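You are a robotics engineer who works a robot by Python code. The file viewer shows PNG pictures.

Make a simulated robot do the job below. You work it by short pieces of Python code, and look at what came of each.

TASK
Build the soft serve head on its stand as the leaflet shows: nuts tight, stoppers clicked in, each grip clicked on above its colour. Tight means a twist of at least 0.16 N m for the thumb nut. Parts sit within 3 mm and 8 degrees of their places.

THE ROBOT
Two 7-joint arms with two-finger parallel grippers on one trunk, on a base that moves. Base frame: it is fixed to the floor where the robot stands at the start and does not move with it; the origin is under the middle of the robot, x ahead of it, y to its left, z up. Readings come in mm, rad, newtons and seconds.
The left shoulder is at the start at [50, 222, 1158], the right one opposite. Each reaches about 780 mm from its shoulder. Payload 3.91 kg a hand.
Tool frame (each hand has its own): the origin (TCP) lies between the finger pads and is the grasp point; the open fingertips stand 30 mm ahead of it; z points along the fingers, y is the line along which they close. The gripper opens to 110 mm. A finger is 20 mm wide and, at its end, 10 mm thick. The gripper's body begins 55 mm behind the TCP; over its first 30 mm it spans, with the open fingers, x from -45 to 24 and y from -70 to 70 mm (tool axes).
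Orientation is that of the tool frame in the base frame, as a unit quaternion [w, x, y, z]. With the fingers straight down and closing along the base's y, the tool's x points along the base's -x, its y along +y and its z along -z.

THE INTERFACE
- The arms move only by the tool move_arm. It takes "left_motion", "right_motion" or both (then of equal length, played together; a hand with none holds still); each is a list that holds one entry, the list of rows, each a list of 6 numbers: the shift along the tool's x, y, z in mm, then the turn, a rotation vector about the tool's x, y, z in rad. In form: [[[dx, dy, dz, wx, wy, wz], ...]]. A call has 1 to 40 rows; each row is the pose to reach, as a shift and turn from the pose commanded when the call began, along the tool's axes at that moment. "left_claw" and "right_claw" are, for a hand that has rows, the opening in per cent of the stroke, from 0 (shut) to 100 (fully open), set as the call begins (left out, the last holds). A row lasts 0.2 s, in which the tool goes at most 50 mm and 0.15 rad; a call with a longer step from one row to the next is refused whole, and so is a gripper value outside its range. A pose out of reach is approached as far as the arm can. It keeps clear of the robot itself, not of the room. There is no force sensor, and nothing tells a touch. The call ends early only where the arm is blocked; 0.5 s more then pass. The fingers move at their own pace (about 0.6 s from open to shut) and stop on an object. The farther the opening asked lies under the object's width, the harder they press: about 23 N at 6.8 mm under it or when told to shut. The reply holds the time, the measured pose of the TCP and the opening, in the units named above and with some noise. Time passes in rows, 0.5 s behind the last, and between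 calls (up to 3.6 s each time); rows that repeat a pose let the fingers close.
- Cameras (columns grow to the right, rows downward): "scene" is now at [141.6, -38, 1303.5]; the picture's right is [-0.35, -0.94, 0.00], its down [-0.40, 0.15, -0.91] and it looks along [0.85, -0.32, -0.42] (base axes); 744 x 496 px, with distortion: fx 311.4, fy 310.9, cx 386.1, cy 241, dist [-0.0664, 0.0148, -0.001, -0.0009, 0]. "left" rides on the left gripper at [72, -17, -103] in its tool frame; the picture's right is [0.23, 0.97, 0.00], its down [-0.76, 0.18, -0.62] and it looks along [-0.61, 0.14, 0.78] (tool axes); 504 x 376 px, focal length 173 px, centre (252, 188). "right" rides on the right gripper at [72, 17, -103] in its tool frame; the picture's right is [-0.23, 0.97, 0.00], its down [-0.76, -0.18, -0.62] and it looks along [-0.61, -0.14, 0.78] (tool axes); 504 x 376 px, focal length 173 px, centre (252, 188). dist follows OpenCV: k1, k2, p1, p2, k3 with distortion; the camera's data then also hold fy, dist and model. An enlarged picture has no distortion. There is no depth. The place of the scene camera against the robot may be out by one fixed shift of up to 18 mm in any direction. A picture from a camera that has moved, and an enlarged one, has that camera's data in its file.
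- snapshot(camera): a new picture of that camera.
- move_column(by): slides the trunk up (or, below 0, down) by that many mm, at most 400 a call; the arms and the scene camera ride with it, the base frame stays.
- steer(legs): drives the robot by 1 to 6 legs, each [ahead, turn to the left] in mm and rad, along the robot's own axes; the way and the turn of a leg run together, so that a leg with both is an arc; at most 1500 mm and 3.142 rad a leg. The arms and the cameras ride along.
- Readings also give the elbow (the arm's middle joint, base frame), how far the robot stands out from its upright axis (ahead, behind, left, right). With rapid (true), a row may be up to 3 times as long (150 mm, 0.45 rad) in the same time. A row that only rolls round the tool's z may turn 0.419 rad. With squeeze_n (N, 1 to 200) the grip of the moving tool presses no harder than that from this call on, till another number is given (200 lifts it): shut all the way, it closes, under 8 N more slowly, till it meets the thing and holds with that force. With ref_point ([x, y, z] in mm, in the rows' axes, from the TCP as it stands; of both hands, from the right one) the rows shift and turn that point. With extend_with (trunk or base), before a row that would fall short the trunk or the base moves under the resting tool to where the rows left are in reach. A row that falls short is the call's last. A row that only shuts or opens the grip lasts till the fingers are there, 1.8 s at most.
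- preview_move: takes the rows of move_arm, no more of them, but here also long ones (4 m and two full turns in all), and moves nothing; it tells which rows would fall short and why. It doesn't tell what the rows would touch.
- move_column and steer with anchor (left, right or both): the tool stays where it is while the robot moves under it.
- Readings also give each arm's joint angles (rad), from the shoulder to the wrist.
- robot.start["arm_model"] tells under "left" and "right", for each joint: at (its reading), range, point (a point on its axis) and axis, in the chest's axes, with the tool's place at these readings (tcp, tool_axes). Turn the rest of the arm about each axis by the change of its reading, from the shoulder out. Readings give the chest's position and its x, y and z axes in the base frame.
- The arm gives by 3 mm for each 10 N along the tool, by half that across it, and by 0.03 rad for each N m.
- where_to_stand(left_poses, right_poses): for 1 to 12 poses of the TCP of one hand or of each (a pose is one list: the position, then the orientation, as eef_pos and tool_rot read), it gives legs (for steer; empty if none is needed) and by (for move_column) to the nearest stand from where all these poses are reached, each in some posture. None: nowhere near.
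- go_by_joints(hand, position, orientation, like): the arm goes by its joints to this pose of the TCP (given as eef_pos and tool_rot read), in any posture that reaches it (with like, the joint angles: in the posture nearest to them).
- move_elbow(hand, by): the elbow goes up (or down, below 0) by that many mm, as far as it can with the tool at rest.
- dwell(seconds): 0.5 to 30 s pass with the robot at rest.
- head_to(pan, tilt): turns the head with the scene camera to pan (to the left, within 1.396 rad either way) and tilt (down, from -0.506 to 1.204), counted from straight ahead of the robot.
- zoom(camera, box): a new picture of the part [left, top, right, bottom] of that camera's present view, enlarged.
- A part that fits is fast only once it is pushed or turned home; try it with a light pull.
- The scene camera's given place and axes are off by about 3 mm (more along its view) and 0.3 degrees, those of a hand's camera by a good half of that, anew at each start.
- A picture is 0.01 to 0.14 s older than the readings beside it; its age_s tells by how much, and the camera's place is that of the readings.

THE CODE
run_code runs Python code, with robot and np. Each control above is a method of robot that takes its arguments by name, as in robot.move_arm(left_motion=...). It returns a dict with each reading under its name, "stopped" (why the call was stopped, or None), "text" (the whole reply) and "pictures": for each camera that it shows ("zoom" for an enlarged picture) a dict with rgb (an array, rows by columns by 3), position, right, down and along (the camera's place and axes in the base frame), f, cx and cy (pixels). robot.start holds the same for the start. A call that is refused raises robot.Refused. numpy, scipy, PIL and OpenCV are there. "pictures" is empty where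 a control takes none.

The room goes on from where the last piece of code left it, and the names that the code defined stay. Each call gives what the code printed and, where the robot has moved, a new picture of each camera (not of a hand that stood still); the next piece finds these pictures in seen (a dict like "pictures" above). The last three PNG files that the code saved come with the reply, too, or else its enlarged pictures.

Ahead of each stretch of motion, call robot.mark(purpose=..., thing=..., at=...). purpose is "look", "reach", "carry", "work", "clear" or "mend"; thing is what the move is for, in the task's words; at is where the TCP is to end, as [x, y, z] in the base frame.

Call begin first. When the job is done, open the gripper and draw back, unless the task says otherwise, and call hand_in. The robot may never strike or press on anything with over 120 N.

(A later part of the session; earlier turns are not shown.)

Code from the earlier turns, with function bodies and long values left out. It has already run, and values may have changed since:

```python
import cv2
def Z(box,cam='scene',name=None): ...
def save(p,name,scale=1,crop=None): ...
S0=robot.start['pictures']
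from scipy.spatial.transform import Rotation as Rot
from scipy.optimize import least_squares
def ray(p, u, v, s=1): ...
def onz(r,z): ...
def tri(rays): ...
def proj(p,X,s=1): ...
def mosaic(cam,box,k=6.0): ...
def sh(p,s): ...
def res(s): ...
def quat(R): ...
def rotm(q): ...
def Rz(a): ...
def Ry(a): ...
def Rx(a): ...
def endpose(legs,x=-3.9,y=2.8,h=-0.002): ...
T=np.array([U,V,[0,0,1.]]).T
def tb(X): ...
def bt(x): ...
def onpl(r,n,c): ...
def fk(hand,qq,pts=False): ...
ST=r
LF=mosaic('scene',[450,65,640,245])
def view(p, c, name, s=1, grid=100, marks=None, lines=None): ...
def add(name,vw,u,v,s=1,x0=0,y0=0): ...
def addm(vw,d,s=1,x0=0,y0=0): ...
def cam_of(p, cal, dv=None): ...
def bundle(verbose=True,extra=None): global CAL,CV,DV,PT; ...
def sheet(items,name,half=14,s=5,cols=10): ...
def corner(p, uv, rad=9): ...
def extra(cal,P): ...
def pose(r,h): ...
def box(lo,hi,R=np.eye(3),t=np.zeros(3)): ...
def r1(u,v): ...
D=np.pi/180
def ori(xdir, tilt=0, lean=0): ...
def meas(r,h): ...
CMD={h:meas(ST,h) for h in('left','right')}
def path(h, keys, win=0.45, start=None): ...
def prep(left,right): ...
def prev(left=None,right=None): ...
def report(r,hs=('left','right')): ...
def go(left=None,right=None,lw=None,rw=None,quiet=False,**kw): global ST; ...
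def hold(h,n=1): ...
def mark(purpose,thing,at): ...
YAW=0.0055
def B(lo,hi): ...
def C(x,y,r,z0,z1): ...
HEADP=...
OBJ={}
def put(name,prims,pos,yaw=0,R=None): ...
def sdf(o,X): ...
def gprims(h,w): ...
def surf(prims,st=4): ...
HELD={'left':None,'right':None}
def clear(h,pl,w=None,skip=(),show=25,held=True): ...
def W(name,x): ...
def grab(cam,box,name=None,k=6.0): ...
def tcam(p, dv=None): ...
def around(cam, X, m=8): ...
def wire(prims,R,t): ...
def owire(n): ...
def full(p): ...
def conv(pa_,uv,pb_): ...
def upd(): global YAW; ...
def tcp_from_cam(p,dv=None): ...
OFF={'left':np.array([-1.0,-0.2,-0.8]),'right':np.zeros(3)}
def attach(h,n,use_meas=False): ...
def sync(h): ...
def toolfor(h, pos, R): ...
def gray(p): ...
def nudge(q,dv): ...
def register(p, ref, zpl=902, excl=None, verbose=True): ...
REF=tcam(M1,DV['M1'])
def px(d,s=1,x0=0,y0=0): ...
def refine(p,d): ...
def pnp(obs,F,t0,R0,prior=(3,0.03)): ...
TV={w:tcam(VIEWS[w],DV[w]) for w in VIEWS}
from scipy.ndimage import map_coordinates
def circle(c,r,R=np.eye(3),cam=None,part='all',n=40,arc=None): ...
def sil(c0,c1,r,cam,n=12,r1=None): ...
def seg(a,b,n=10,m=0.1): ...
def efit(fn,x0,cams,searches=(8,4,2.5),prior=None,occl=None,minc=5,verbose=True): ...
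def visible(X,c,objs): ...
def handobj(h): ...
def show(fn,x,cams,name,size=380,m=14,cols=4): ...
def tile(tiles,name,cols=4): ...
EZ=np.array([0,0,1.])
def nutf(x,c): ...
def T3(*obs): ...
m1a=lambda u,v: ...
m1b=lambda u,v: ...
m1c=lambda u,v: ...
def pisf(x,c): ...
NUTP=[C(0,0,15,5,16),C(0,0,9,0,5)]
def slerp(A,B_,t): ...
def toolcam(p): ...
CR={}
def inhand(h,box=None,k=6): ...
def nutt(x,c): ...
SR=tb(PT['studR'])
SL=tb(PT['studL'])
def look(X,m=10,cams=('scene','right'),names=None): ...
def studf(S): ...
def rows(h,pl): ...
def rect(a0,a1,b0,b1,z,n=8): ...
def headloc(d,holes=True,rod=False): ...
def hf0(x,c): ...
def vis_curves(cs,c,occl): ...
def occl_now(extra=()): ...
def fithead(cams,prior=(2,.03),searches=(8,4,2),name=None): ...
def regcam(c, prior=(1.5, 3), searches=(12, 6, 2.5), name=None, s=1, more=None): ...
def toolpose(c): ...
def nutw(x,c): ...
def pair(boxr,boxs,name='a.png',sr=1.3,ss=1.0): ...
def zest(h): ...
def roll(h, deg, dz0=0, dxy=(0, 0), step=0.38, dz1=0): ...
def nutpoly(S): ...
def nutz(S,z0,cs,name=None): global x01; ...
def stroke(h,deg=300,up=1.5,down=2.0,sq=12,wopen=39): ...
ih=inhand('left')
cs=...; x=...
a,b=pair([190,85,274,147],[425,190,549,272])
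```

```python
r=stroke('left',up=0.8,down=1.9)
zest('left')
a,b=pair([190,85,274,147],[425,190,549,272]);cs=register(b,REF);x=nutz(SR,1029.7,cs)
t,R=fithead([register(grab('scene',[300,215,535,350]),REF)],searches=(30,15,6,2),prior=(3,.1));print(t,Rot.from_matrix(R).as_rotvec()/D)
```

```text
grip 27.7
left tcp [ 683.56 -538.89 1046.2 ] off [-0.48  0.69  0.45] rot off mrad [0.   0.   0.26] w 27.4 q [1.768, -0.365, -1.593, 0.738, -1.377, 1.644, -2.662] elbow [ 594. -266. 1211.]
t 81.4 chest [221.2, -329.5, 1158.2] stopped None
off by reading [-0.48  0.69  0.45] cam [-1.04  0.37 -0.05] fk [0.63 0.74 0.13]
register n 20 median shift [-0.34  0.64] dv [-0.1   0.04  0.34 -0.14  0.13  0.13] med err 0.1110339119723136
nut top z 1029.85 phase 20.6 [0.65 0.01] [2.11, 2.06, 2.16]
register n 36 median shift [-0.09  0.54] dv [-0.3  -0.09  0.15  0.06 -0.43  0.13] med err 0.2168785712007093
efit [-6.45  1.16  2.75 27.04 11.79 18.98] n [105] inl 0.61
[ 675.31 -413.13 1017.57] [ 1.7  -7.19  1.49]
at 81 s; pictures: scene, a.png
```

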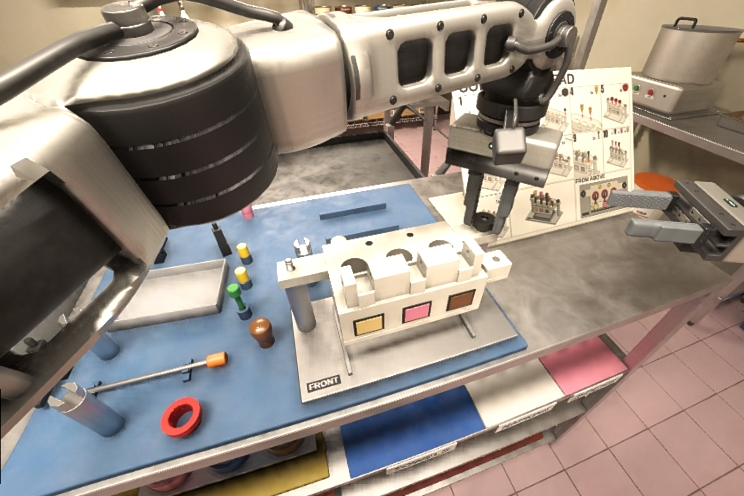

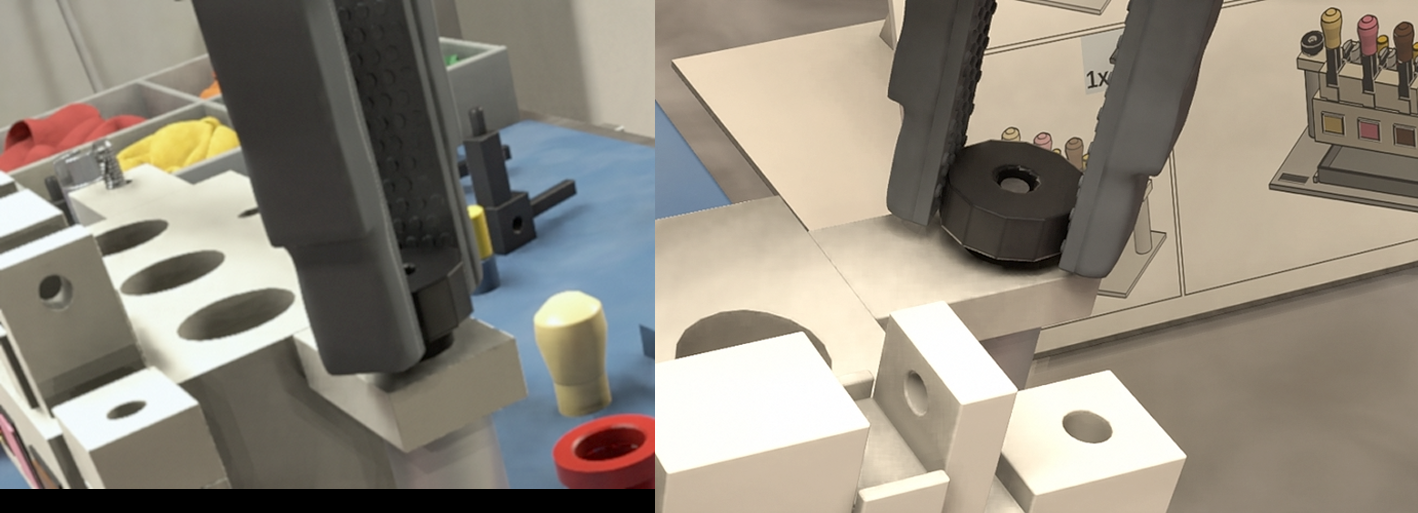

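```python
put('head',HEADP,W('stand',(0,0,108.8)),YAW)
t,R=fithead([register(grab('scene',[300,215,535,350]),REF)],searches=(10,5,2),prior=(2,.05));print(t,Rot.from_matrix(R).as_rotvec()/D)
def state(S,z0,box,name=None):
    b=grab('scene',box);cs=register(b,REF,verbose=False);x=nutz(S,z0,cs,name)
    ih=inhand('left');best=[]
    for ph in(0,10,20): best.append(efit(nutt,[0.5,0.4,17.3,0,0,ph*D],[ih],(10,5,2.5),prior=[2,.5,1.5,.005,.005,.2],verbose=False))
    print('in hand',[ (np.round(b_[:3],1).tolist(),round(b_[5]/D%30,1)) for b_ in best])
    s=robot.snapshot(camera='left')['pictures']['left'];Rc=T.T@np.array([s['right'],s['down'],s['along']]).T@CR['left'].T
    print('cam rot off',Rot.from_matrix(Rc@CMD['left'][1].T).as_rotvec()*1e3)
    return cs,ih
go(hold('left'),lw=39,quiet=True);go(roll('left',-300,dz0=1.0),quiet=True)
r=go(hold('left'),lw=0,squeeze_n=12);_=state(SR,1029.8,[425,190,549,272])
r=go(roll('left',140,dz0=-1.5));cs,ih=state(SR,1029.3,[425,190,549,272])
save(ih,'a.png')
```

```text
register n 37 median shift [-0.08  0.43] dv [-0.3  -0.09  0.15  0.04 -0.42  0.13] med err 0.23527771938400122
efit [ 0.74 -0.77  0.24  1.63 -5.43  1.83] n [317] inl 0.98
[ 683.46 -414.88 1013.19] [ 0.09 -0.31  0.49]
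left tcp [ 684.15 -540.22 1048.1 ] off [ 0.12 -0.64  1.35] rot off mrad [-1.53 -1.29 -0.44] w 29.6 q [1.93, -0.396, -1.93, 0.731, -0.981, 1.508, 2.513] elbow [ 578. -273. 1245.]
t 86.4 chest [219.4, -330.9, 1157.0] stopped None
nut top z 1030.02 phase 6.6 [0.89 0.03] [1.14, 1.2, 1.13]
in hand [([0.5, 0.1, 17.5], np.float64(9.4)), ([0.3, 0.1, 17.6], np.float64(9.8)), ([0.6, 0.1, 17.2], np.float64(9.8))]
cam rot off [-1.98 -1.7  -1.33]
left tcp [ 684.29 -539.8  1045.6 ] off [ 0.26 -0.22  0.35] rot off mrad [1.   1.73 6.02] w 28.9 q [1.834, -0.374, -1.731, 0.731, -1.215, 1.585, 0.113] elbow [ 590. -267. 1224.]
t 88.5 chest [219.4, -331.2, 1157.0] stopped None
nut top z 1029.94 phase 16.8 [0.65 0.05] [1.76, 1.93, 1.93]
in hand [([-0.4, 0.4, 16.3], np.float64(24.4)), ([-0.2, 0.2, 15.9], np.float64(4.5)), ([-1.5, 0.3, 18.0], np.float64(25.4))]
cam rot off [-0.38  1.75  1.63]
at 89 s; pictures: scene, left, a.png
```

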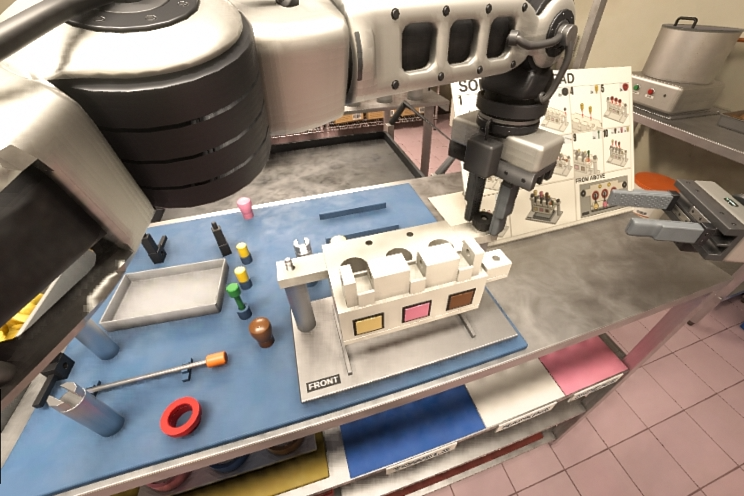

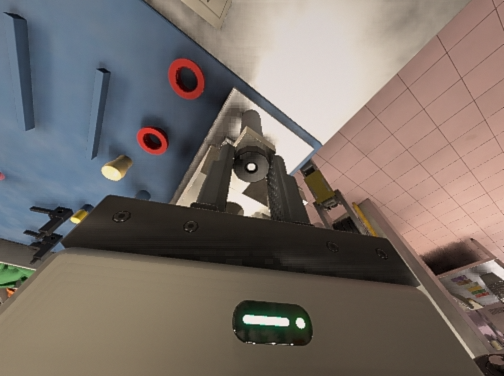

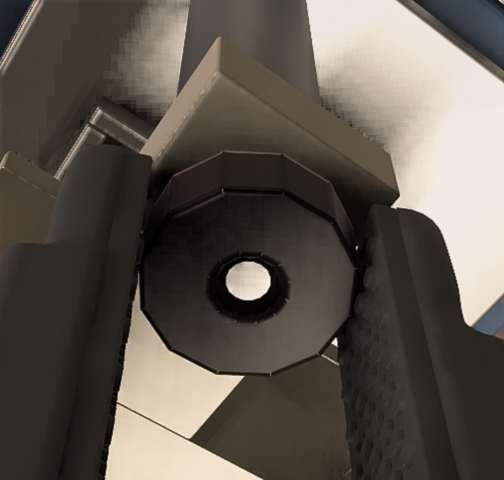

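```python
def gradmag(c,sig=0.8):
    g=cv2.GaussianBlur(np.sqrt(gray(c).astype(np.float32)),(0,0),sig);return cv2.Sobel(g,cv2.CV_32F,1,0),cv2.Sobel(g,cv2.CV_32F,0,1)
def score(c,G,cs_):
    uv=[proj(c,a) for a in cs_];tg=np.vstack([np.gradient(a,axis=0) for a in uv]);uv=np.vstack(uv);tg/=np.linalg.norm(tg,axis=1)[:,None]
    gx,gy=[map_coordinates(g,[uv[:,1],uv[:,0]],order=1) for g in G];return np.sqrt(np.abs(gx*tg[:,1]-gy*tg[:,0])).mean()
def nutphase(ih):
    G=gradmag(ih,1.2)
    def fn(x,c):
        p=x[:3];a=np.arange(12)*30*D+x[3];Vx=p+np.stack([15*np.cos(a),15*np.sin(a),0*a],1)
        return [seg(Vx[i],Vx[(i+1)%12],5,.12) for i in range(12)]+[seg(Vx[i]+EZ*11,Vx[(i+1)%12]+EZ*11,5,.12) for i in(-2,-1,0,1)]
    best=max(((score(ih,G,fn(np.array([a,b,z,ph*D]),ih)),a,b,z,ph) for a in np.arange(-1.5,2,.5) for b in(0.1,0.5) for z in np.arange(15.5,19.6,.7) for ph in range(-15,15,3)))
    x=efit(fn,[*best[1:4],best[4]*D],[ih],(3,2),verbose=False);return x,fn
def nstate(tag):
    ih=inhand('left');x,fn=nutphase(ih)
    s=robot.snapshot(camera='left')['pictures']['left'];Rc=T.T@np.array([s['right'],s['down'],s['along']]).T@CR['left'].T
    p,R=meas(ST,'left');_,Rk=fk('left',ST['left_joint angles']);Rk=T.T@np.array(ST['chest axes']).T@Rk
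    yaw=np.arctan2(CMD['left'][1][1,0],CMD['left'][1][0,0])/D
    print(tag,'nut in hand',x[:3],'phase %.1f'%(x[3]/D),'world phase %.1f'%((yaw-x[3]/D)%30),'lag mrad',np.array([Rot.from_matrix(a@CMD['left'][1].T).as_rotvec()[2] for a in(R,Rc,Rk)])*1e3,'w',ST['left_width'])
    return show(fn,x,[ih],None,350,40)
tl=nstate('before')
r=go(hold('left')+roll('left',20),lw=0,squeeze_n=20)
tl+=nstate('after');tile(tl,'a.png')
```

```text
before nut in hand [-1.6   0.32 17.94] phase 4.3 world phase 17.7 lag mrad [6.02 1.63 3.15] w 28.9
left tcp [ 684.18 -539.71 1045.6 ] off [ 0.14 -0.13  0.35] rot off mrad [-3.06  2.57 10.68] w 27.4 q [1.824, -0.372, -1.709, 0.733, -1.239, 1.592, -0.227] elbow [ 591. -267. 1220.]
t 89.9 chest [219.5, -331.0, 1157.0] stopped None
after nut in hand [-0.68  0.36 16.47] phase -8.9 world phase 10.9 lag mrad [10.68  7.33  7.48] w 27.4
at 90 s; pictures: scene, left, a.png
```

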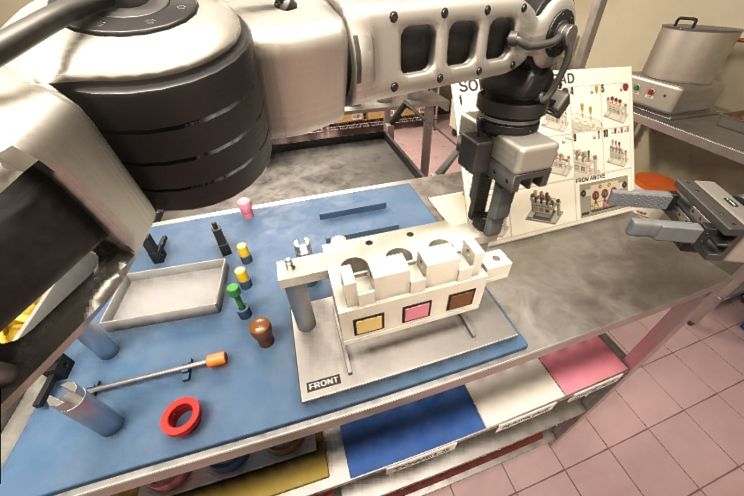

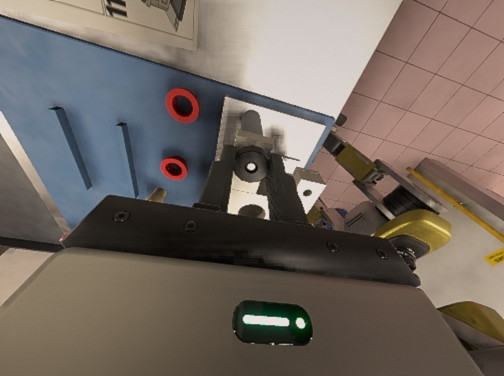

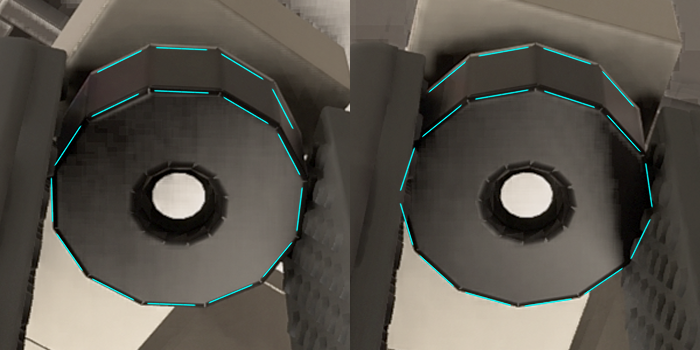

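```python
put('head',HEADP,W('stand',(0.3,-0.3,108.8)),YAW);put('nut1',NUTP,(SR[0],SR[1],1013.5))
c,Rc=CMD['left'];Rn=ori(0,5,190);pn=W('nut2',(0,0,0))+[0,0,3.5]-Rn[:,2]*30+np.r_[(Rn[:2,2]*7),0]
pl=path('left',[(c+[0,0,45],None,140),((800,-250,1070),slerp(Rc,Rn,.5),240),(pn+[-25,-25,85],Rn,240),(pn+[0,0,45],Rn,150)])
clear('left',pl,44,show=40);pl2=path('left',[(pn,Rn,80)],start=pl[-1]);clear('left',pl2,44);prev(pl+pl2)
```

```text
clear left nut1 6.6@0[-2, 22, 24]; head 10.5@0[8, 22, 30]; bin 14.6@17[-10, -37, 3]; l2 16.6@14[-8, 32, 30]; stand 17.6@0[-2, 22, 24]; nut2 32.5@17[-8, 22, 30]
clear left table 2.4@5[-8, 32, 30]; nut2 7.0@3[-2, 22, 30]; bin 11.4@5[-12, -41, -42]; l2 16.2@5[-37, 62, -55]
preview 24 rows: every row is in reach
at 90 s; pictures: scene
```

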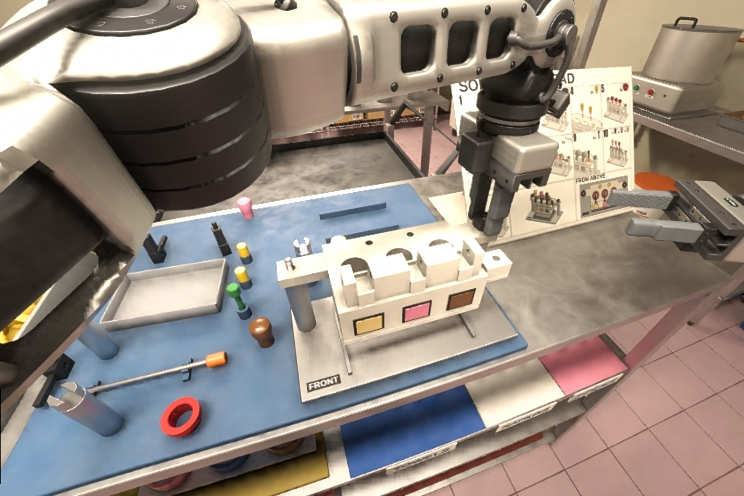

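```python
print(T3(m1a(567,317),('ML1',1608,1286)),T3(m1a(649,425),('ML1',1554,1215)))
print(onz(ray(TV['ML1'],2250,440),975),onz(ray(TV['ML1'],2250,267),889))
# leaflet corners
LFc=dict(LF);LFc['head']=-0.348;LFc=tcam(LFc,DV['M1'])
print('leaflet BL',onz(ray(LFc,130,1168),889),'BR',onz(ray(LFc,1160,935),889))
print('TL',tri([ray(LFc,30,116),ray(tcam(dict(S0['scene'],cam='scene',head=0.),DV['M0']),535,157)]))
```

```text
(array([1027.78,   76.3 ,  931.47]), array([0.04, 0.04])) (array([1027.92,   76.74,  883.44]), array([0.19, 0.19]))
[628.26  -2.97 975.  ] [595.86  65.55 889.  ]
leaflet BL [ 769.4  -593.67  889.  ] BR [  771.22 -1000.86   889.  ]
TL (array([ 951.2 , -613.34, 1139.79]), array([0.66, 0.66]))
at 90 s; pictures: none, as the robot has not moved
```

```python
put('bin',[B((575,74,885),(1030,410,935))],(0,0,0))
mark('clear','thumb nut',c+[0,0,45])
go(hold('left'),lw=44,squeeze_n=200,quiet=True)
mark('reach','second thumb nut',pn)
r=go(pl)
def nut_seen(h,name):
    c=tcam(grab(h,[210,105,294,167]));o=OBJ[name];G=gradmag(c,1.2)
    fn=lambda x,cc:[circle(np.array([x[0],x[1],911.1]),14.6),circle(np.array([x[0],x[1],911.1]),5.3,n=20)]
    best=max((score(c,G,fn([o['t'][0]+a,o['t'][1]+b],c)),a,b) for a in np.arange(-4,4.1,.5) for b in np.arange(-4,4.1,.5))
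    x=efit(fn,o['t'][:2]+best[1:],[c],(4,2));show(fn,x,[c],'a.png',400,60);return c,x
def campose(c):
    # tool pose that belongs to this picture's own (noisy) camera reading
    return toolpose(c)
c5,x=nut_seen('left','nut2');p,R=toolpose(c5);print('nut minus hand',x-p[:2],'planned',W('nut2',(0,0,0))[:2]-pn[:2],'hand by cam',p-CMD['left'][0])
```

```text
left tcp [931.19  15.06 974.  ] off [-2.13  0.81  0.61] rot off mrad [-1.29  2.71 -1.23] w 44.4 q [1.7, 0.709, -1.916, 0.682, -1.333, 1.403, 0.155] elbow [ 628.   37. 1180.]
t 94.6 chest [219.5, -328.7, 1158.1] stopped None
efit [935.01  10.65] n [58] inl 0.72
nut minus hand [ 4.31 -2.3 ] planned [1.97 0.35] hand by cam [-2.63 -1.31 -0.25]
at 95 s; pictures: scene, left, a.png
```

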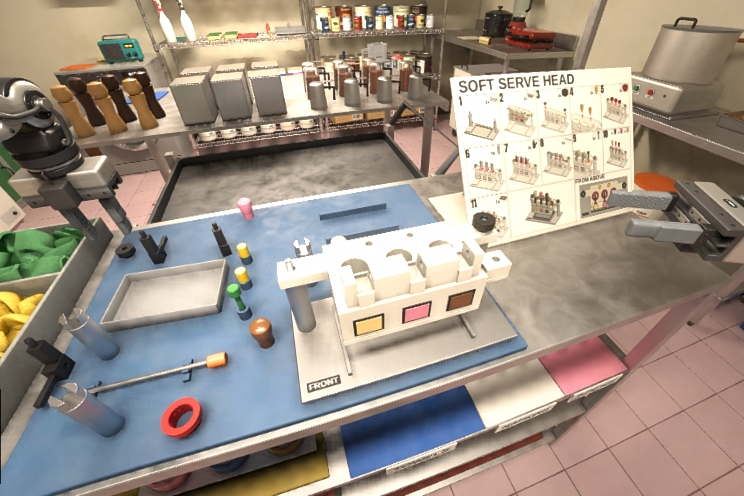

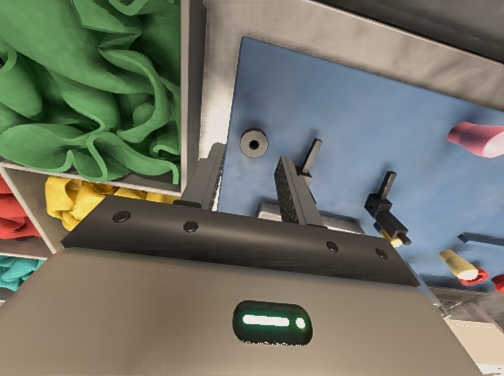

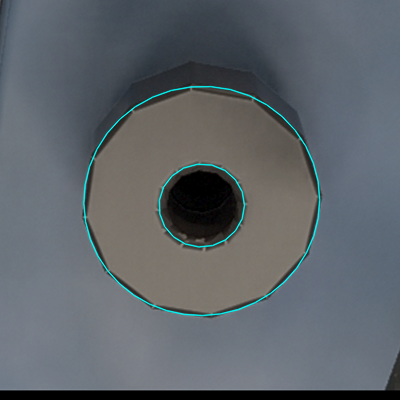

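```python
c,Rc=CMD['left']
r=go(path('left',[(c+[2.3,-2.2,-20],None,80),(c+[2.3,-2.2,-45.5],None,70)]))
r=go(hold('left'),lw=0)
ih=inhand('left')
Rrel=CMD['left'][1].T
def nutt2(x,c):
    p=x[:3];Rf=Rot.from_rotvec([x[4],x[5],0]).as_matrix()@Rrel;a=np.arange(12)*30*D+x[3];Vx=p+np.stack([15*np.cos(a),15*np.sin(a),0*a],1)@Rf.T;dn=-Rf[:,2]*11
    near=np.argsort(-(Vx[:,0]+np.roll(Vx[:,0],-1)))[:4]
    return [seg(Vx[i],Vx[(i+1)%12],5,.12) for i in range(12)]+[seg(Vx[i]+dn,Vx[(i+1)%12]+dn,5,.12) for i in near]+[circle(p,5.6,Rf,n=24)]
G=gradmag(ih,1.2)
best=max(((score(ih,G,nutt2(np.array([a,.3,z,ph*D,0,0]),ih)),a,z,ph) for a in np.arange(-3,3,.5) for z in np.arange(15.5,20,.7) for ph in range(-15,15,3)))
x=efit(nutt2,[best[1],.3,best[2],best[3]*D,0,0],[ih],(3,2),prior=[2,1,2,1,.005,.005]);show(nutt2,x,[ih],'a.png',450,60)
```

```text
left tcp [932.73  12.76 927.7 ] off [-2.9   0.7  -0.19] rot off mrad [ 0.98 -1.13 -1.16] w 44.4 q [1.602, 0.679, -1.906, 0.634, -1.326, 1.323, 0.141] elbow [ 632.   30. 1163.]
t 96.0 chest [219.7, -328.7, 1158.1] stopped None
left tcp [932.86  12.57 927.7 ] off [-2.77  0.52 -0.19] rot off mrad [ 0.98 -1.13 -1.16] w 28.2 q [1.602, 0.677, -1.906, 0.634, -1.326, 1.323, 0.141] elbow [ 632.   30. 1163.]
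t 96.5 chest [219.6, -328.7, 1158.1] stopped None
efit [-0.96  0.44 17.39 -0.23  0.04  0.01] n [99] inl 0.74
at 97 s; pictures: scene, left, a.png
```

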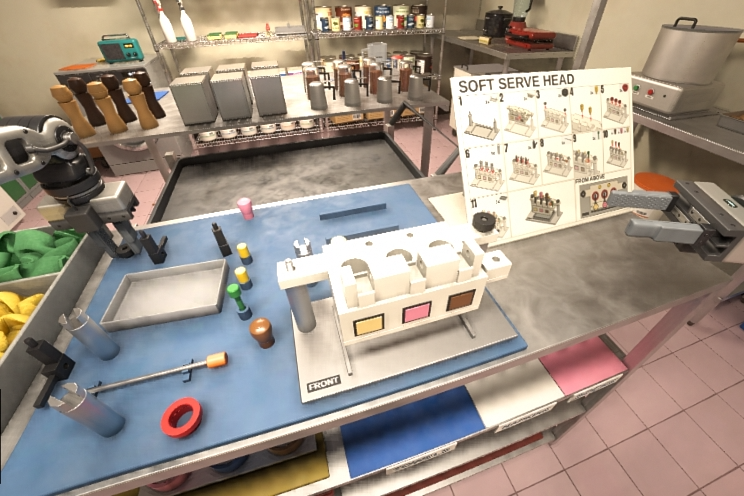

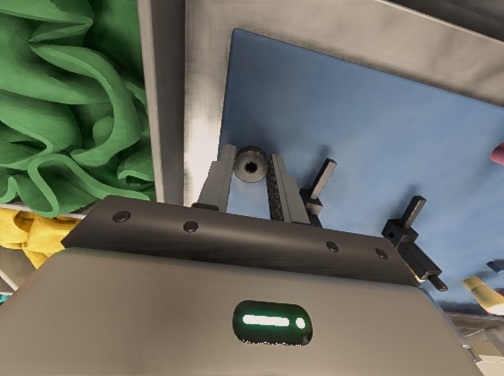

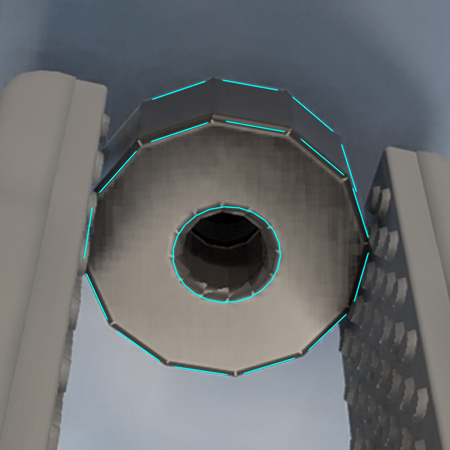

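```python
_tc=toolcam
TCORR={'left':np.array([0,-0.4,0.]),'right':np.zeros(3)}
def toolcam(p):
    q=_tc(p);q['position']=q['position']+TCORR[p['cam']];return q
def frame_from_axis(az,ax_hint):
    az=az/np.linalg.norm(az);ax=ax_hint-az*(az@ax_hint);ax/=np.linalg.norm(ax);return np.array([ax,np.cross(az,ax),az]).T
a=Rrel[:,2].copy();a[1]=0;Rr=frame_from_axis(a,np.array([1.,0,0]))
HELD['left']=('nut2',Rr,np.array([-0.9,0,17.4])-Rr[:,2]*16)
OFF['left']=np.array([0.,0.3,0.8])
p1,Rs=toolfor('left',SL+[0,0,5],Rz(66*D));print(p1,Rs[:,0])
c,Rc=CMD['left']
pl=path('left',[(c+[0,0,50],None,150),((790,-170,1060),slerp(Rc,Rs,.7),240),(p1+[12,12,20],Rs,240),(p1,Rs,80)])
clear('left',pl,29,show=30)
tw=[(p1,Rz(-a*D)@Rs) for a in np.arange(20,301,20)]
prev(pl+tw)
mark('carry','second thumb nut',p1)
r=go(pl);sync('left')
cs=register(grab('scene',[265,215,535,350]),REF)
t,R=fithead([cs],searches=(6,3,2),prior=(1.5,.02));print(t,Rot.from_matrix(R).as_rotvec()/D)
view(cs,[0,0,800,500],'a.png',1.3,lines=studf(SL)+owire('nut2'))
```

```text
[ 681.64 -289.87 1065.45] [0.41 0.91 0.09]
clear left l2 5.7@3[-10, 24, 24]; nut2>table 6.2@0[-4, 9, 33]; nut2>stand 6.4@14[6, -3, 34]; table 8.8@0[-8, 24, 30]; nut2>l2 9.9@4[6, 3, 34]; stand 12.8@14[-2, -14, 30]; nut2>head 19.1@14[7, 0, 34]; head 22.0@14[-8, 14, 30]
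preview 30 rows: every row is in reach
left tcp [ 681.24 -287.79 1066.7 ] off [-0.4   2.08  1.25] rot off mrad [-1.98  0.07 -4.19] w 28.2 q [2.145, 0.461, -1.936, 1.803, -1.136, 1.454, 2.566] elbow [ 613.  -25. 1300.]
t 100.0 chest [218.7, -331.0, 1158.0] stopped None
register n 56 median shift [-0.08 -0.8 ] dv [-0.31 -0.16 -0.43 -0.07 -0.52  0.35] med err 0.16504607626791312
efit [ 0.55 -0.54  0.05  1.5  -2.27  1.99] n [318] inl 1.00
[ 683.57 -414.95 1013.  ] [ 0.09 -0.13  0.5 ]
at 100 s; pictures: scene, left, a.png
```

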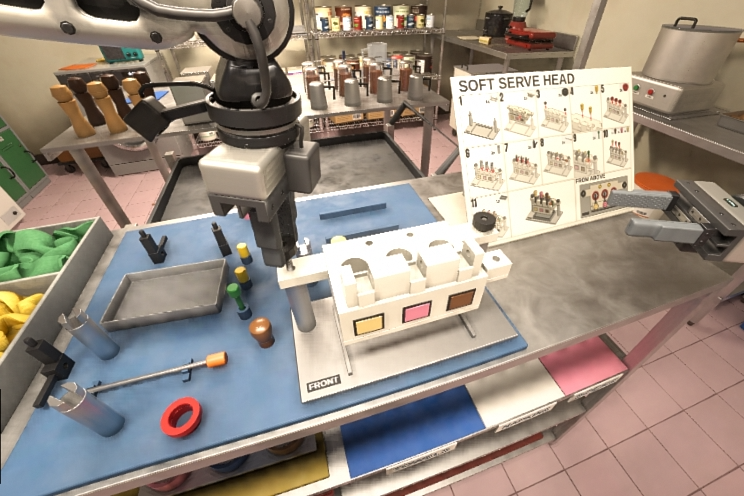

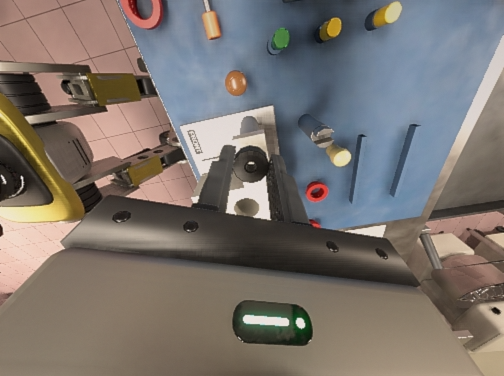

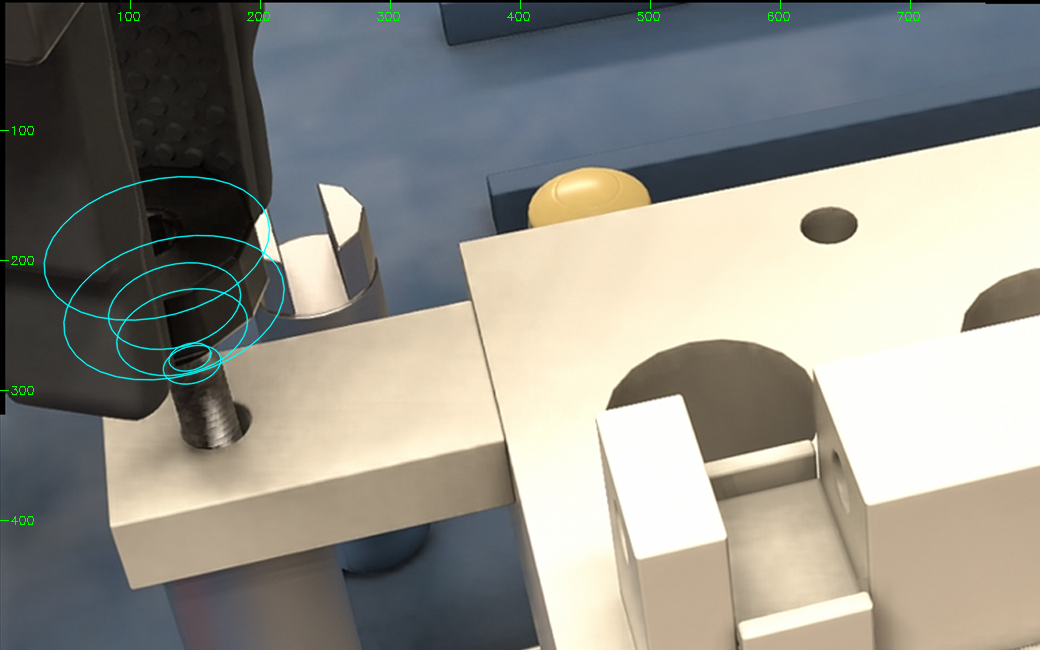

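```python
put('head',HEADP,t,R=R)
RR=grab('right',[150,50,310,200]);cr=tcam(RR)
marks=[W('head',(-63,-104.66,6)),W('head',(-63.1,-75,26)),SL,W('head',(-20,0,0)),W('head',(-20,-55,0)),tb(PT['ring2']),tb(PT['st1']),tb(PT['van']),tb(PT['lev2hole']),tb(PT['ring1'])]
view(cr,full(cr),'a.png',1.4,50,marks=marks)
```

```text
at 100 s; pictures: a.png
```

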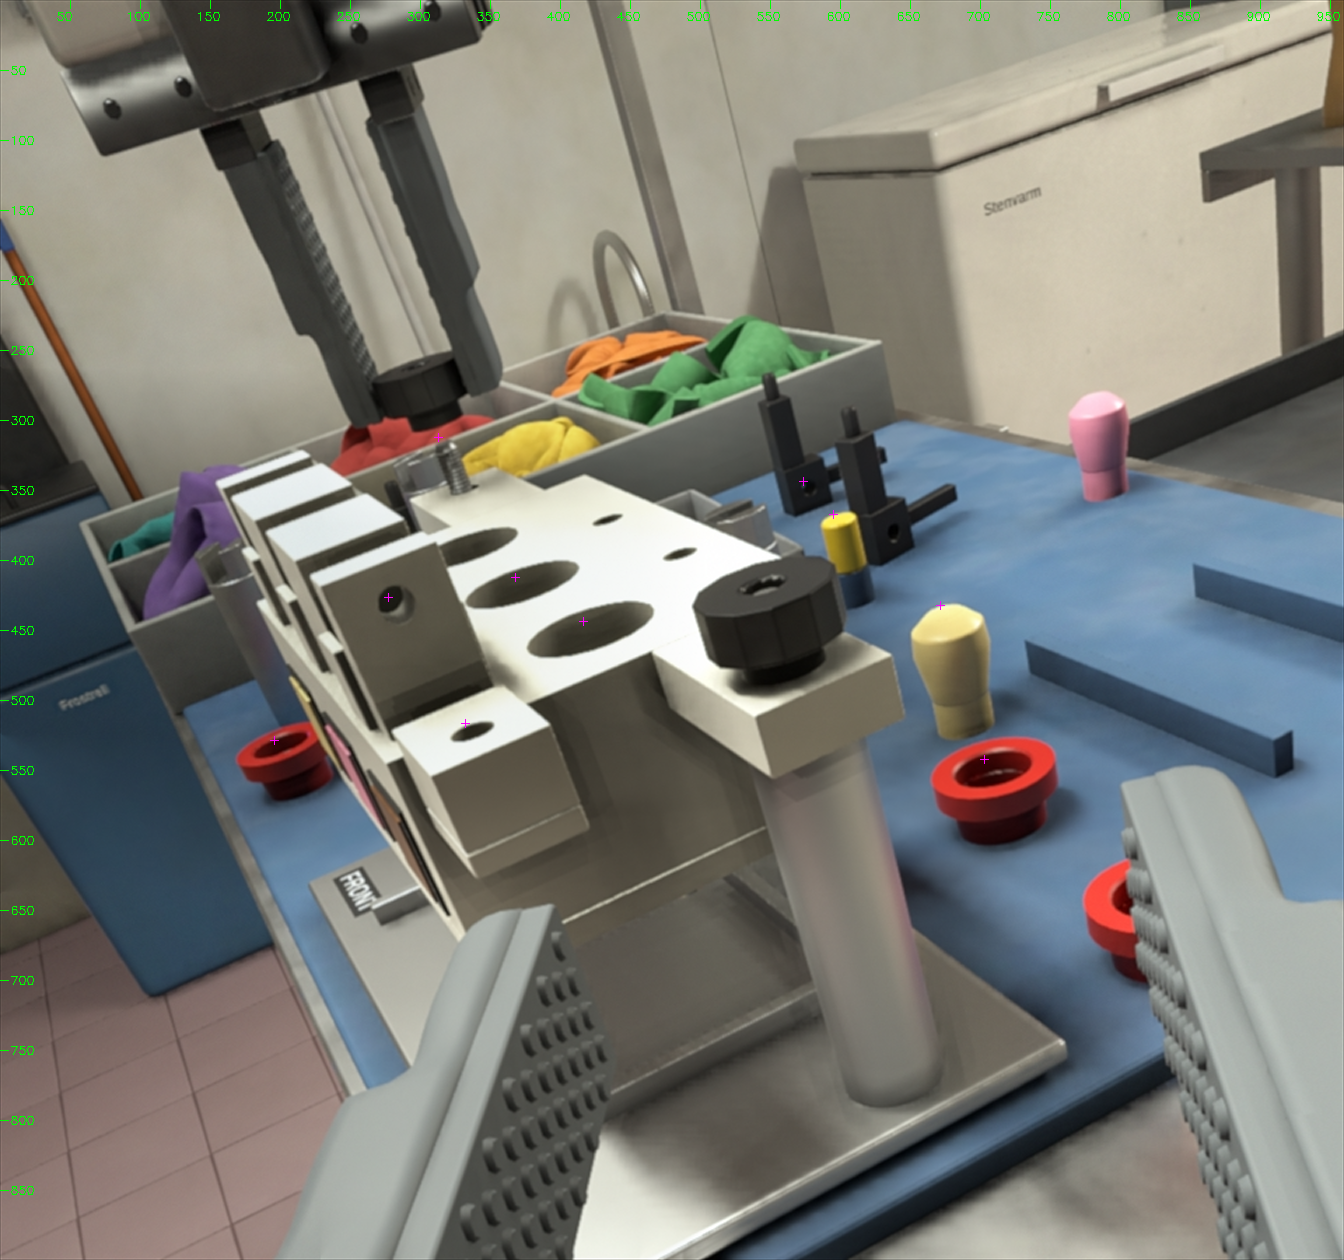

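```python
def visible(X,c,objs):
    d=c['position']-X;L=np.linalg.norm(d,axis=1)[:,None];d=d/L;ok=np.ones(len(X),bool);ts=np.arange(2,260,2.5)
    P=(X[:,None]+d[:,None]*np.minimum(ts[None,:,None],L[:,None]-25)).reshape(-1,3)
    for o in objs:
        th=0.7 if callable(o) else -0.45
        if callable(o): o=o(c)
        if isinstance(o,str): o=OBJ[o]
        if o is not None: ok&=sdf(o,P).reshape(len(X),-1).min(1)>th
    return ok
def campnp(c,X,uv,prior=(1.5,3)):
    f=least_squares(lambda x:np.r_[(proj(nudge(c,np.r_[x[:3],x[3:]/1e3]),X)-uv).ravel(),x[:3]/prior[0],x[3:]/prior[1]],np.zeros(6),loss='soft_l1')
    print('campnp',f.x,np.round(f.fun[:-6],1));return nudge(c,np.r_[f.x[:3],f.x[3:]/1e3])
uv=np.array(list(px(dict(enumerate([(473,731),(397,605),(446,445),(522,584),(591,629),(993,766),(839,520),(949,610),(810,487),(280,745)])),1.4).values()))
cr=campnp(cr,np.array(marks),uv)
RREF=regcam(cr,searches=(4,2.5),name='a.png',s=1.2)
x=efit(nutw,[SL[0],SL[1]+1.8,SL[2]+5.5,9],[RREF,cs],(6,3,2),prior=[1,1,1,.3],occl=[handobj('left')]);print('nut vs stud',x[:3]-SL)
show(lambda x,c:nutw(x,c)+studf(SL)+sil(SL-EZ*2,SL-EZ*12,4,c),x,[RREF,cs],'c.png',500,30)
```

```text
campnp [-0.13  1.86  0.54  2.96 -0.45  1.87] [ 0.1  0.2 -0.1  0.3 -0.5 -1.1  0.5 -0.2  0.3 -0.6 -0.8 -0.2  0.7  0.2 -1.   1.2 -0.3 -0.6  0.6  0.9]
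efit [-0.41 -0.61  0.99 -2.51 -2.14 -0.83] n [396] inl 0.83
efit [ 682.25 -287.36 1034.48    9.18] n [74, 27] inl 0.64
nut vs stud [0.36 1.66 6.64]
at 100 s; pictures: a.png, c.png
```

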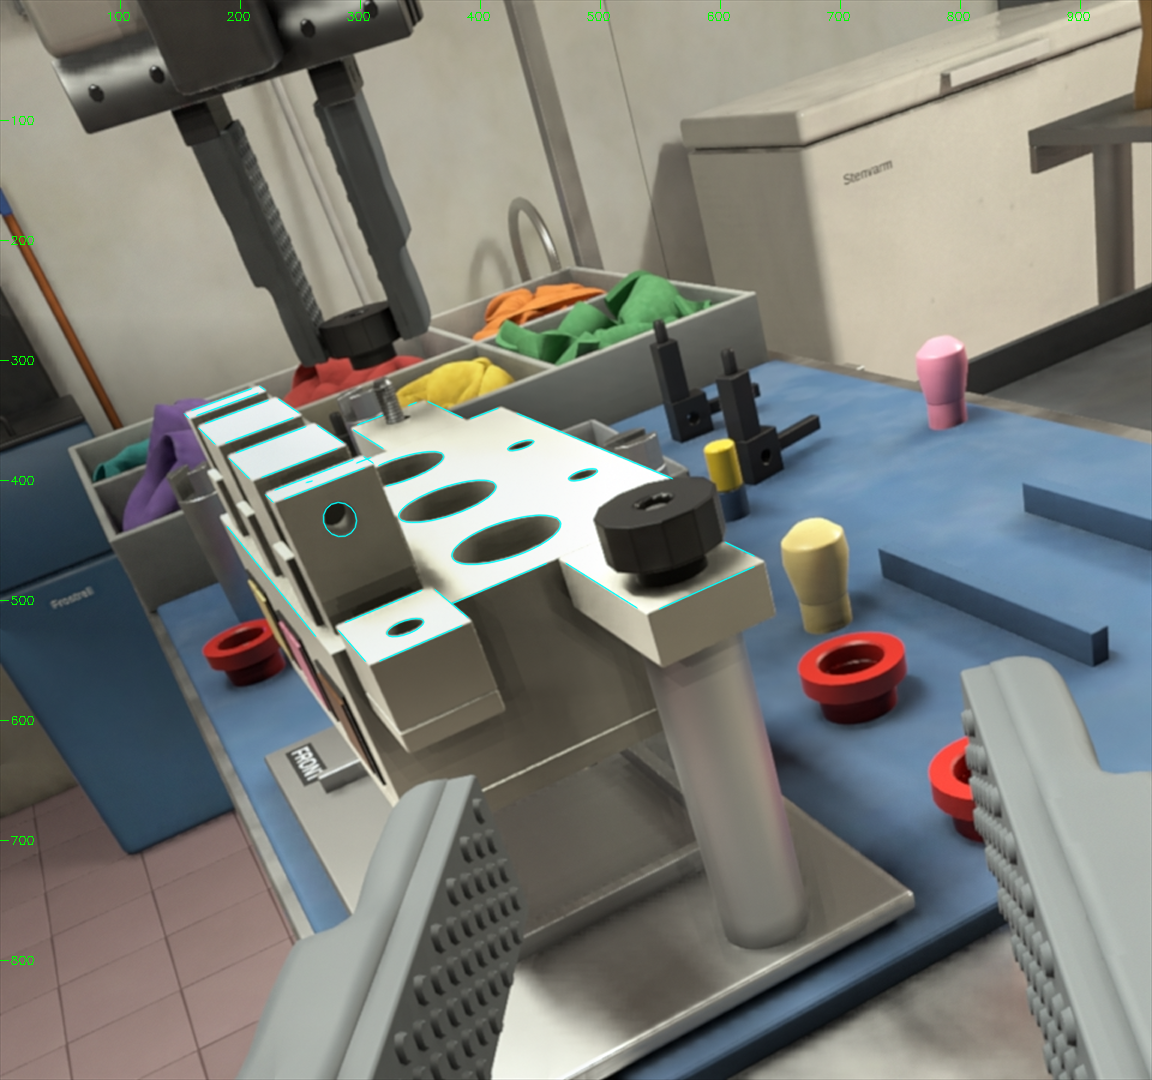

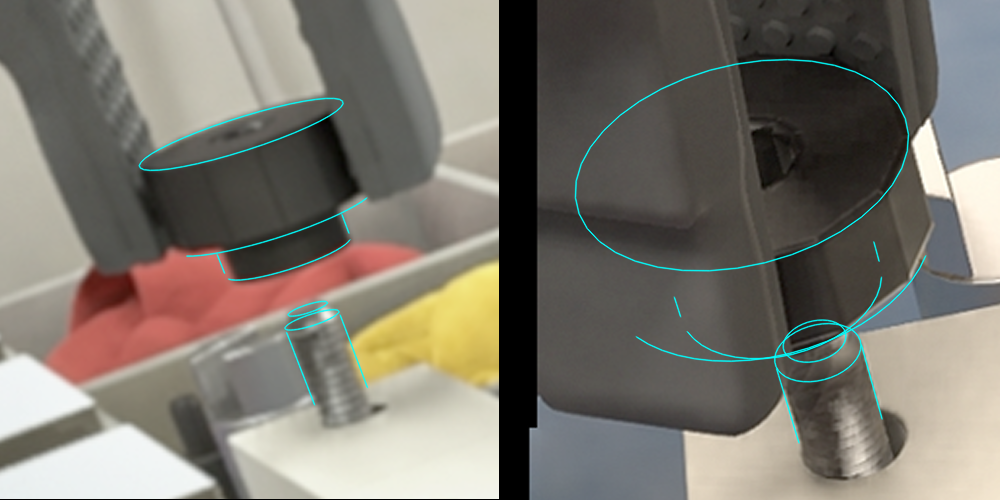

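```python
c,Rc=CMD['left']
r=go(path('left',[(c+[-.35,-1.6,-3],None,20),(c+[-.35,-1.6,-17.4],None,18)]))
zest('left')
BXL=[230,215,354,297]
a,b=pair([160,70,244,132],BXL)
```

```text
left tcp [ 679.92 -290.6  1052.2 ] off [-1.37  0.87  4.15] rot off mrad [-3.57 -1.13 -4.27] w 28.2 q [2.117, 0.454, -1.951, 1.817, -1.164, 1.424, 2.583] elbow [ 620.  -26. 1297.]
t 101.7 chest [218.3, -330.8, 1158.2] stopped None
off by reading [-1.37  0.87  4.15] cam [1.46 1.09 3.57] fk [-1.41 -0.16  4.15]
at 102 s; pictures: scene, left, a.png
```

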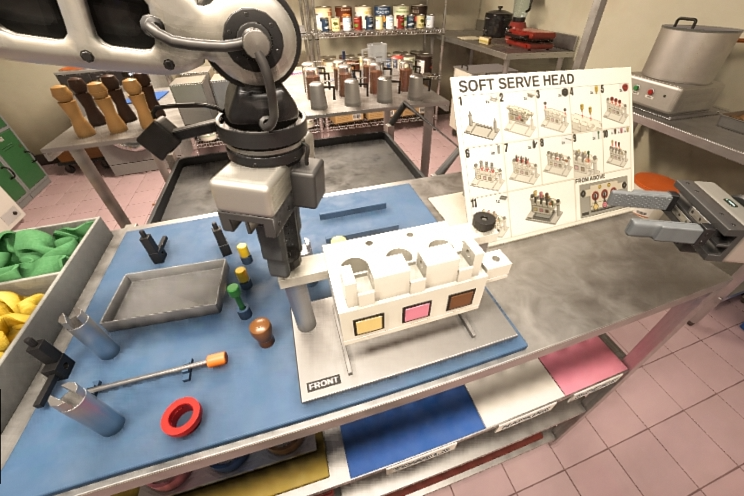

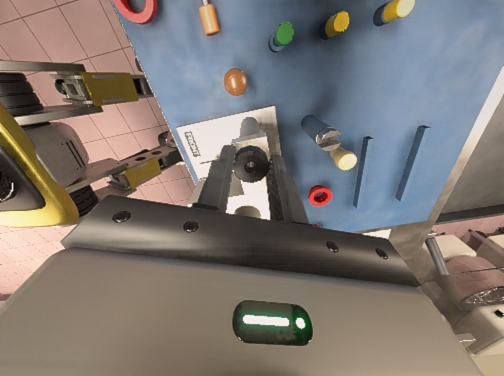

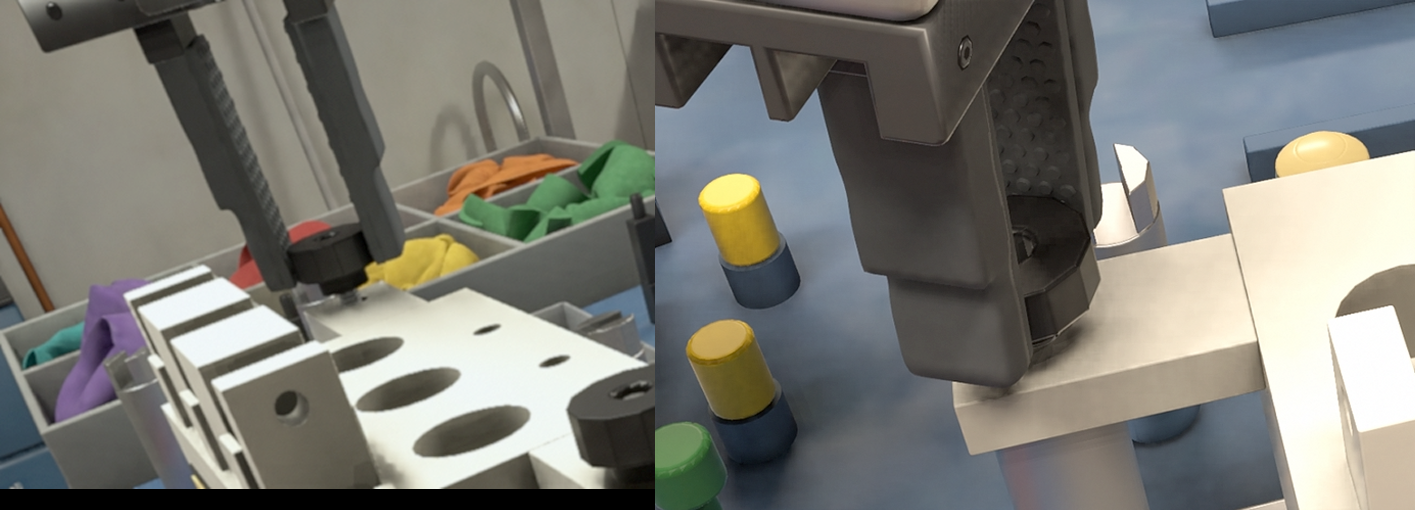

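```python
def cone(h,deg,centre,dz=0,step=0.38):
    c,R=CMD[h];tot=abs(deg)*D;n=max(1,int(np.ceil((tot-0.67)/step)));a=np.cumsum(np.r_[0.1,0.24,[(tot-0.67)/n]*n,0.23,0.1])*np.sign(deg)
    return [(centre+Rz(-x)@(c-centre)+[0,0,dz*x/a[-1]],Rz(-x)@R) for x in a]
c,Rc=CMD['left'];cen=c+Rc@HELD['left'][2]
pl=cone('left',305,cen,dz=0.3);clear('left',pl,29,held=False,skip=('nut2',));prev(pl)
mark('work','second thumb nut',pl[-1][0])
r=go(pl,squeeze_n=14,rapid=True);zest('left')
a,b=pair([160,70,244,132],BXL);cs=register(b,REF);x=nutz(SL,1034.5,cs)
```

```text
clear left head 4.3@0[-8, 20, 30]; stand 8.7@4[-2, -14, 30]
preview 17 rows: every row is in reach
left tcp [ 681.65 -289.95 1051.3 ] off [-0.19  1.48  2.95] rot off mrad [-2.85 -2.76  1.02] w 28.2 q [1.742, 0.504, -1.517, 1.763, -1.36, 1.751, -2.683] elbow [ 647.  -25. 1208.]
t 105.5 chest [220.3, -328.6, 1158.4] stopped None
off by reading [-0.19  1.48  2.95] cam [0.51 1.25 3.01] fk [0.6  2.47 1.41]
register n 15 median shift [1.16 3.03] dv [-0.03  0.12  1.33 -0.41  0.06  0.05] med err 0.15309678144271288
nut top z 1034.54 phase 17.2 [0.01 0.07] [1.23, 1.04, 1.08]
at 106 s; pictures: scene, left, a.png
```

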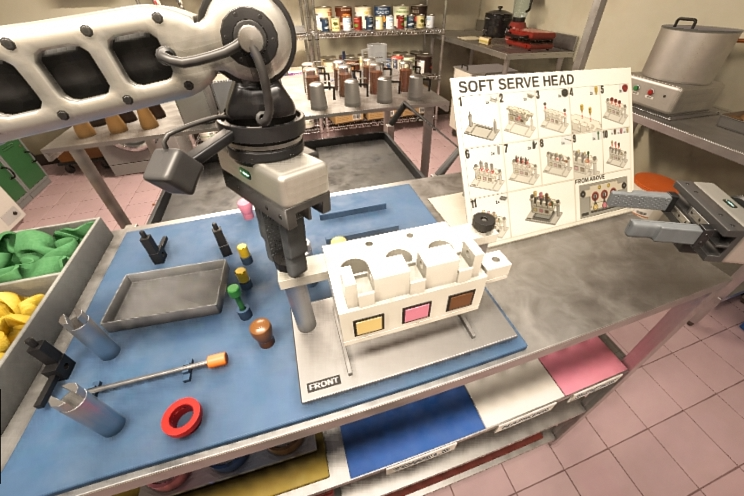

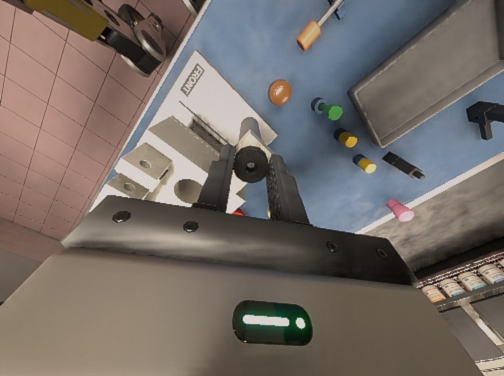

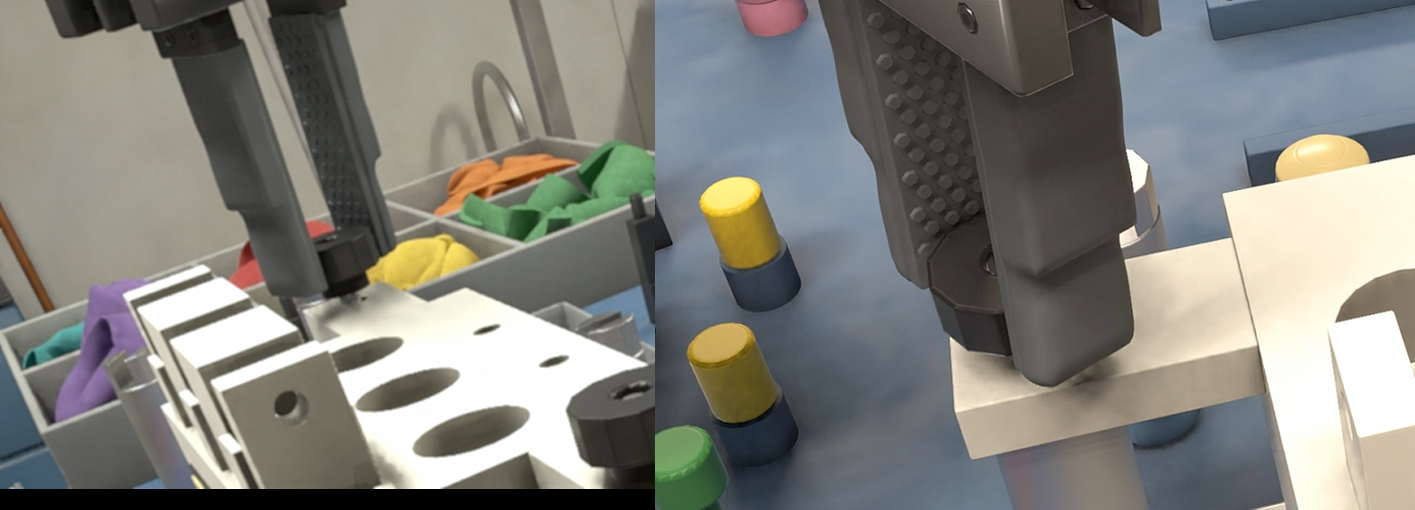

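```python
HELD['left']=None;put('nut2',NUTP,(SL[0],SL[1],1018.4))
c,Rc=CMD['left'];go(hold('left'),lw=40,quiet=True)
pe=np.array([SL[0]-0.2,SL[1]-1.3,1050.4]);pl=cone('left',-315,c);Re=ori(76);dR=Rot.from_matrix(pl[-1][1].T@Re).as_rotvec()
n=len(pl);pl=[(c+(pe-c)*min(1,(i+1)/4),R_@Rot.from_rotvec(dR*(i+1)/n).as_matrix()) for i,(p_,R_) in enumerate(pl)];pl[-1]=(pe,Re)
clear('left',pl,40);prev(pl)
go(pl,rapid=True)
r=go(hold('left'),lw=0,squeeze_n=14,quiet=True);print('grip',r['left_width'])
go(roll('left',315,dz0=-1.9));zest('left')
for i in range(2):
    stroke('left',315,up=0.7,down=1.85,sq=14);zest('left')
a,b=pair([160,70,244,132],BXL);cs=register(b,REF);x=nutz(SL,1031,cs)
_=nstate('')
```

```text
clear left nut2 3.5@2[-2, 20, 24]; head 5.2@0[-8, -20, 30]; stand 14.5@2[-2, 20, 24]
preview 17 rows: every row is in reach
left tcp [ 681.82 -290.43 1050.8 ] off [ 0.13 -0.11  0.4 ] rot off mrad [-1.64 -4.16  6.31] w 40.3 q [2.133, 0.494, -1.983, 1.833, -1.121, 1.344, 2.723] elbow [ 613.  -16. 1299.]
t 109.9 chest [220.5, -328.7, 1158.4] stopped None
grip 28.1
left tcp [ 681.76 -290.74 1049.5 ] off [ 0.08 -0.42  1.  ] rot off mrad [-5.33 -1.89 -3.38] w 28.2 q [1.733, 0.557, -1.503, 1.833, -1.398, 1.679, -2.674] elbow [ 642.   -4. 1203.]
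t 114.5 chest [220.8, -329.3, 1159.6] stopped None
off by reading [ 0.08 -0.42  1.  ] cam [-0.42  0.5   0.68] fk [0.92 1.13 0.42]
grip 28.0
left tcp [ 683.14 -291.26 1049.  ] off [ 1.46 -0.93  1.65] rot off mrad [-2.67 -0.94  1.06] w 28.2 q [1.745, 0.555, -1.513, 1.831, -1.391, 1.674, -2.674] elbow [ 640.   -7. 1204.]
t 123.5 chest [219.6, -329.7, 1159.0] stopped None
off by reading [ 1.46 -0.93  1.65] cam [0.22 0.26 1.34] fk [-0.11  0.12  2.4 ]
grip 27.9
left tcp [ 681.87 -290.12 1047.7 ] off [0.19 0.2  1.5 ] rot off mrad [-2.67 -0.94 -0.61] w 27.4 q [1.733, 0.559, -1.504, 1.831, -1.396, 1.679, -2.676] elbow [ 644.   -4. 1203.]
t 132.5 chest [221.2, -330.3, 1157.9] stopped None
off by reading [0.19 0.2  1.5 ] cam [1.14 0.92 2.09] fk [2.03 0.91 1.  ]
register n 14 median shift [-1.05  0.27] dv [-0.28 -0.48  0.35  0.29  0.14  0.02] med err 0.13718623068194802
nut top z 1031.29 phase 24.1 [ 0.02 -0.17] [1.26, 1.09, 1.09]
 nut in hand [ 0.17  0.02 17.01] phase 5.7 world phase 25.3 lag mrad [-0.61 -4.78 -0.08] w 27.4
at 132 s; pictures: scene, left, a.png
```

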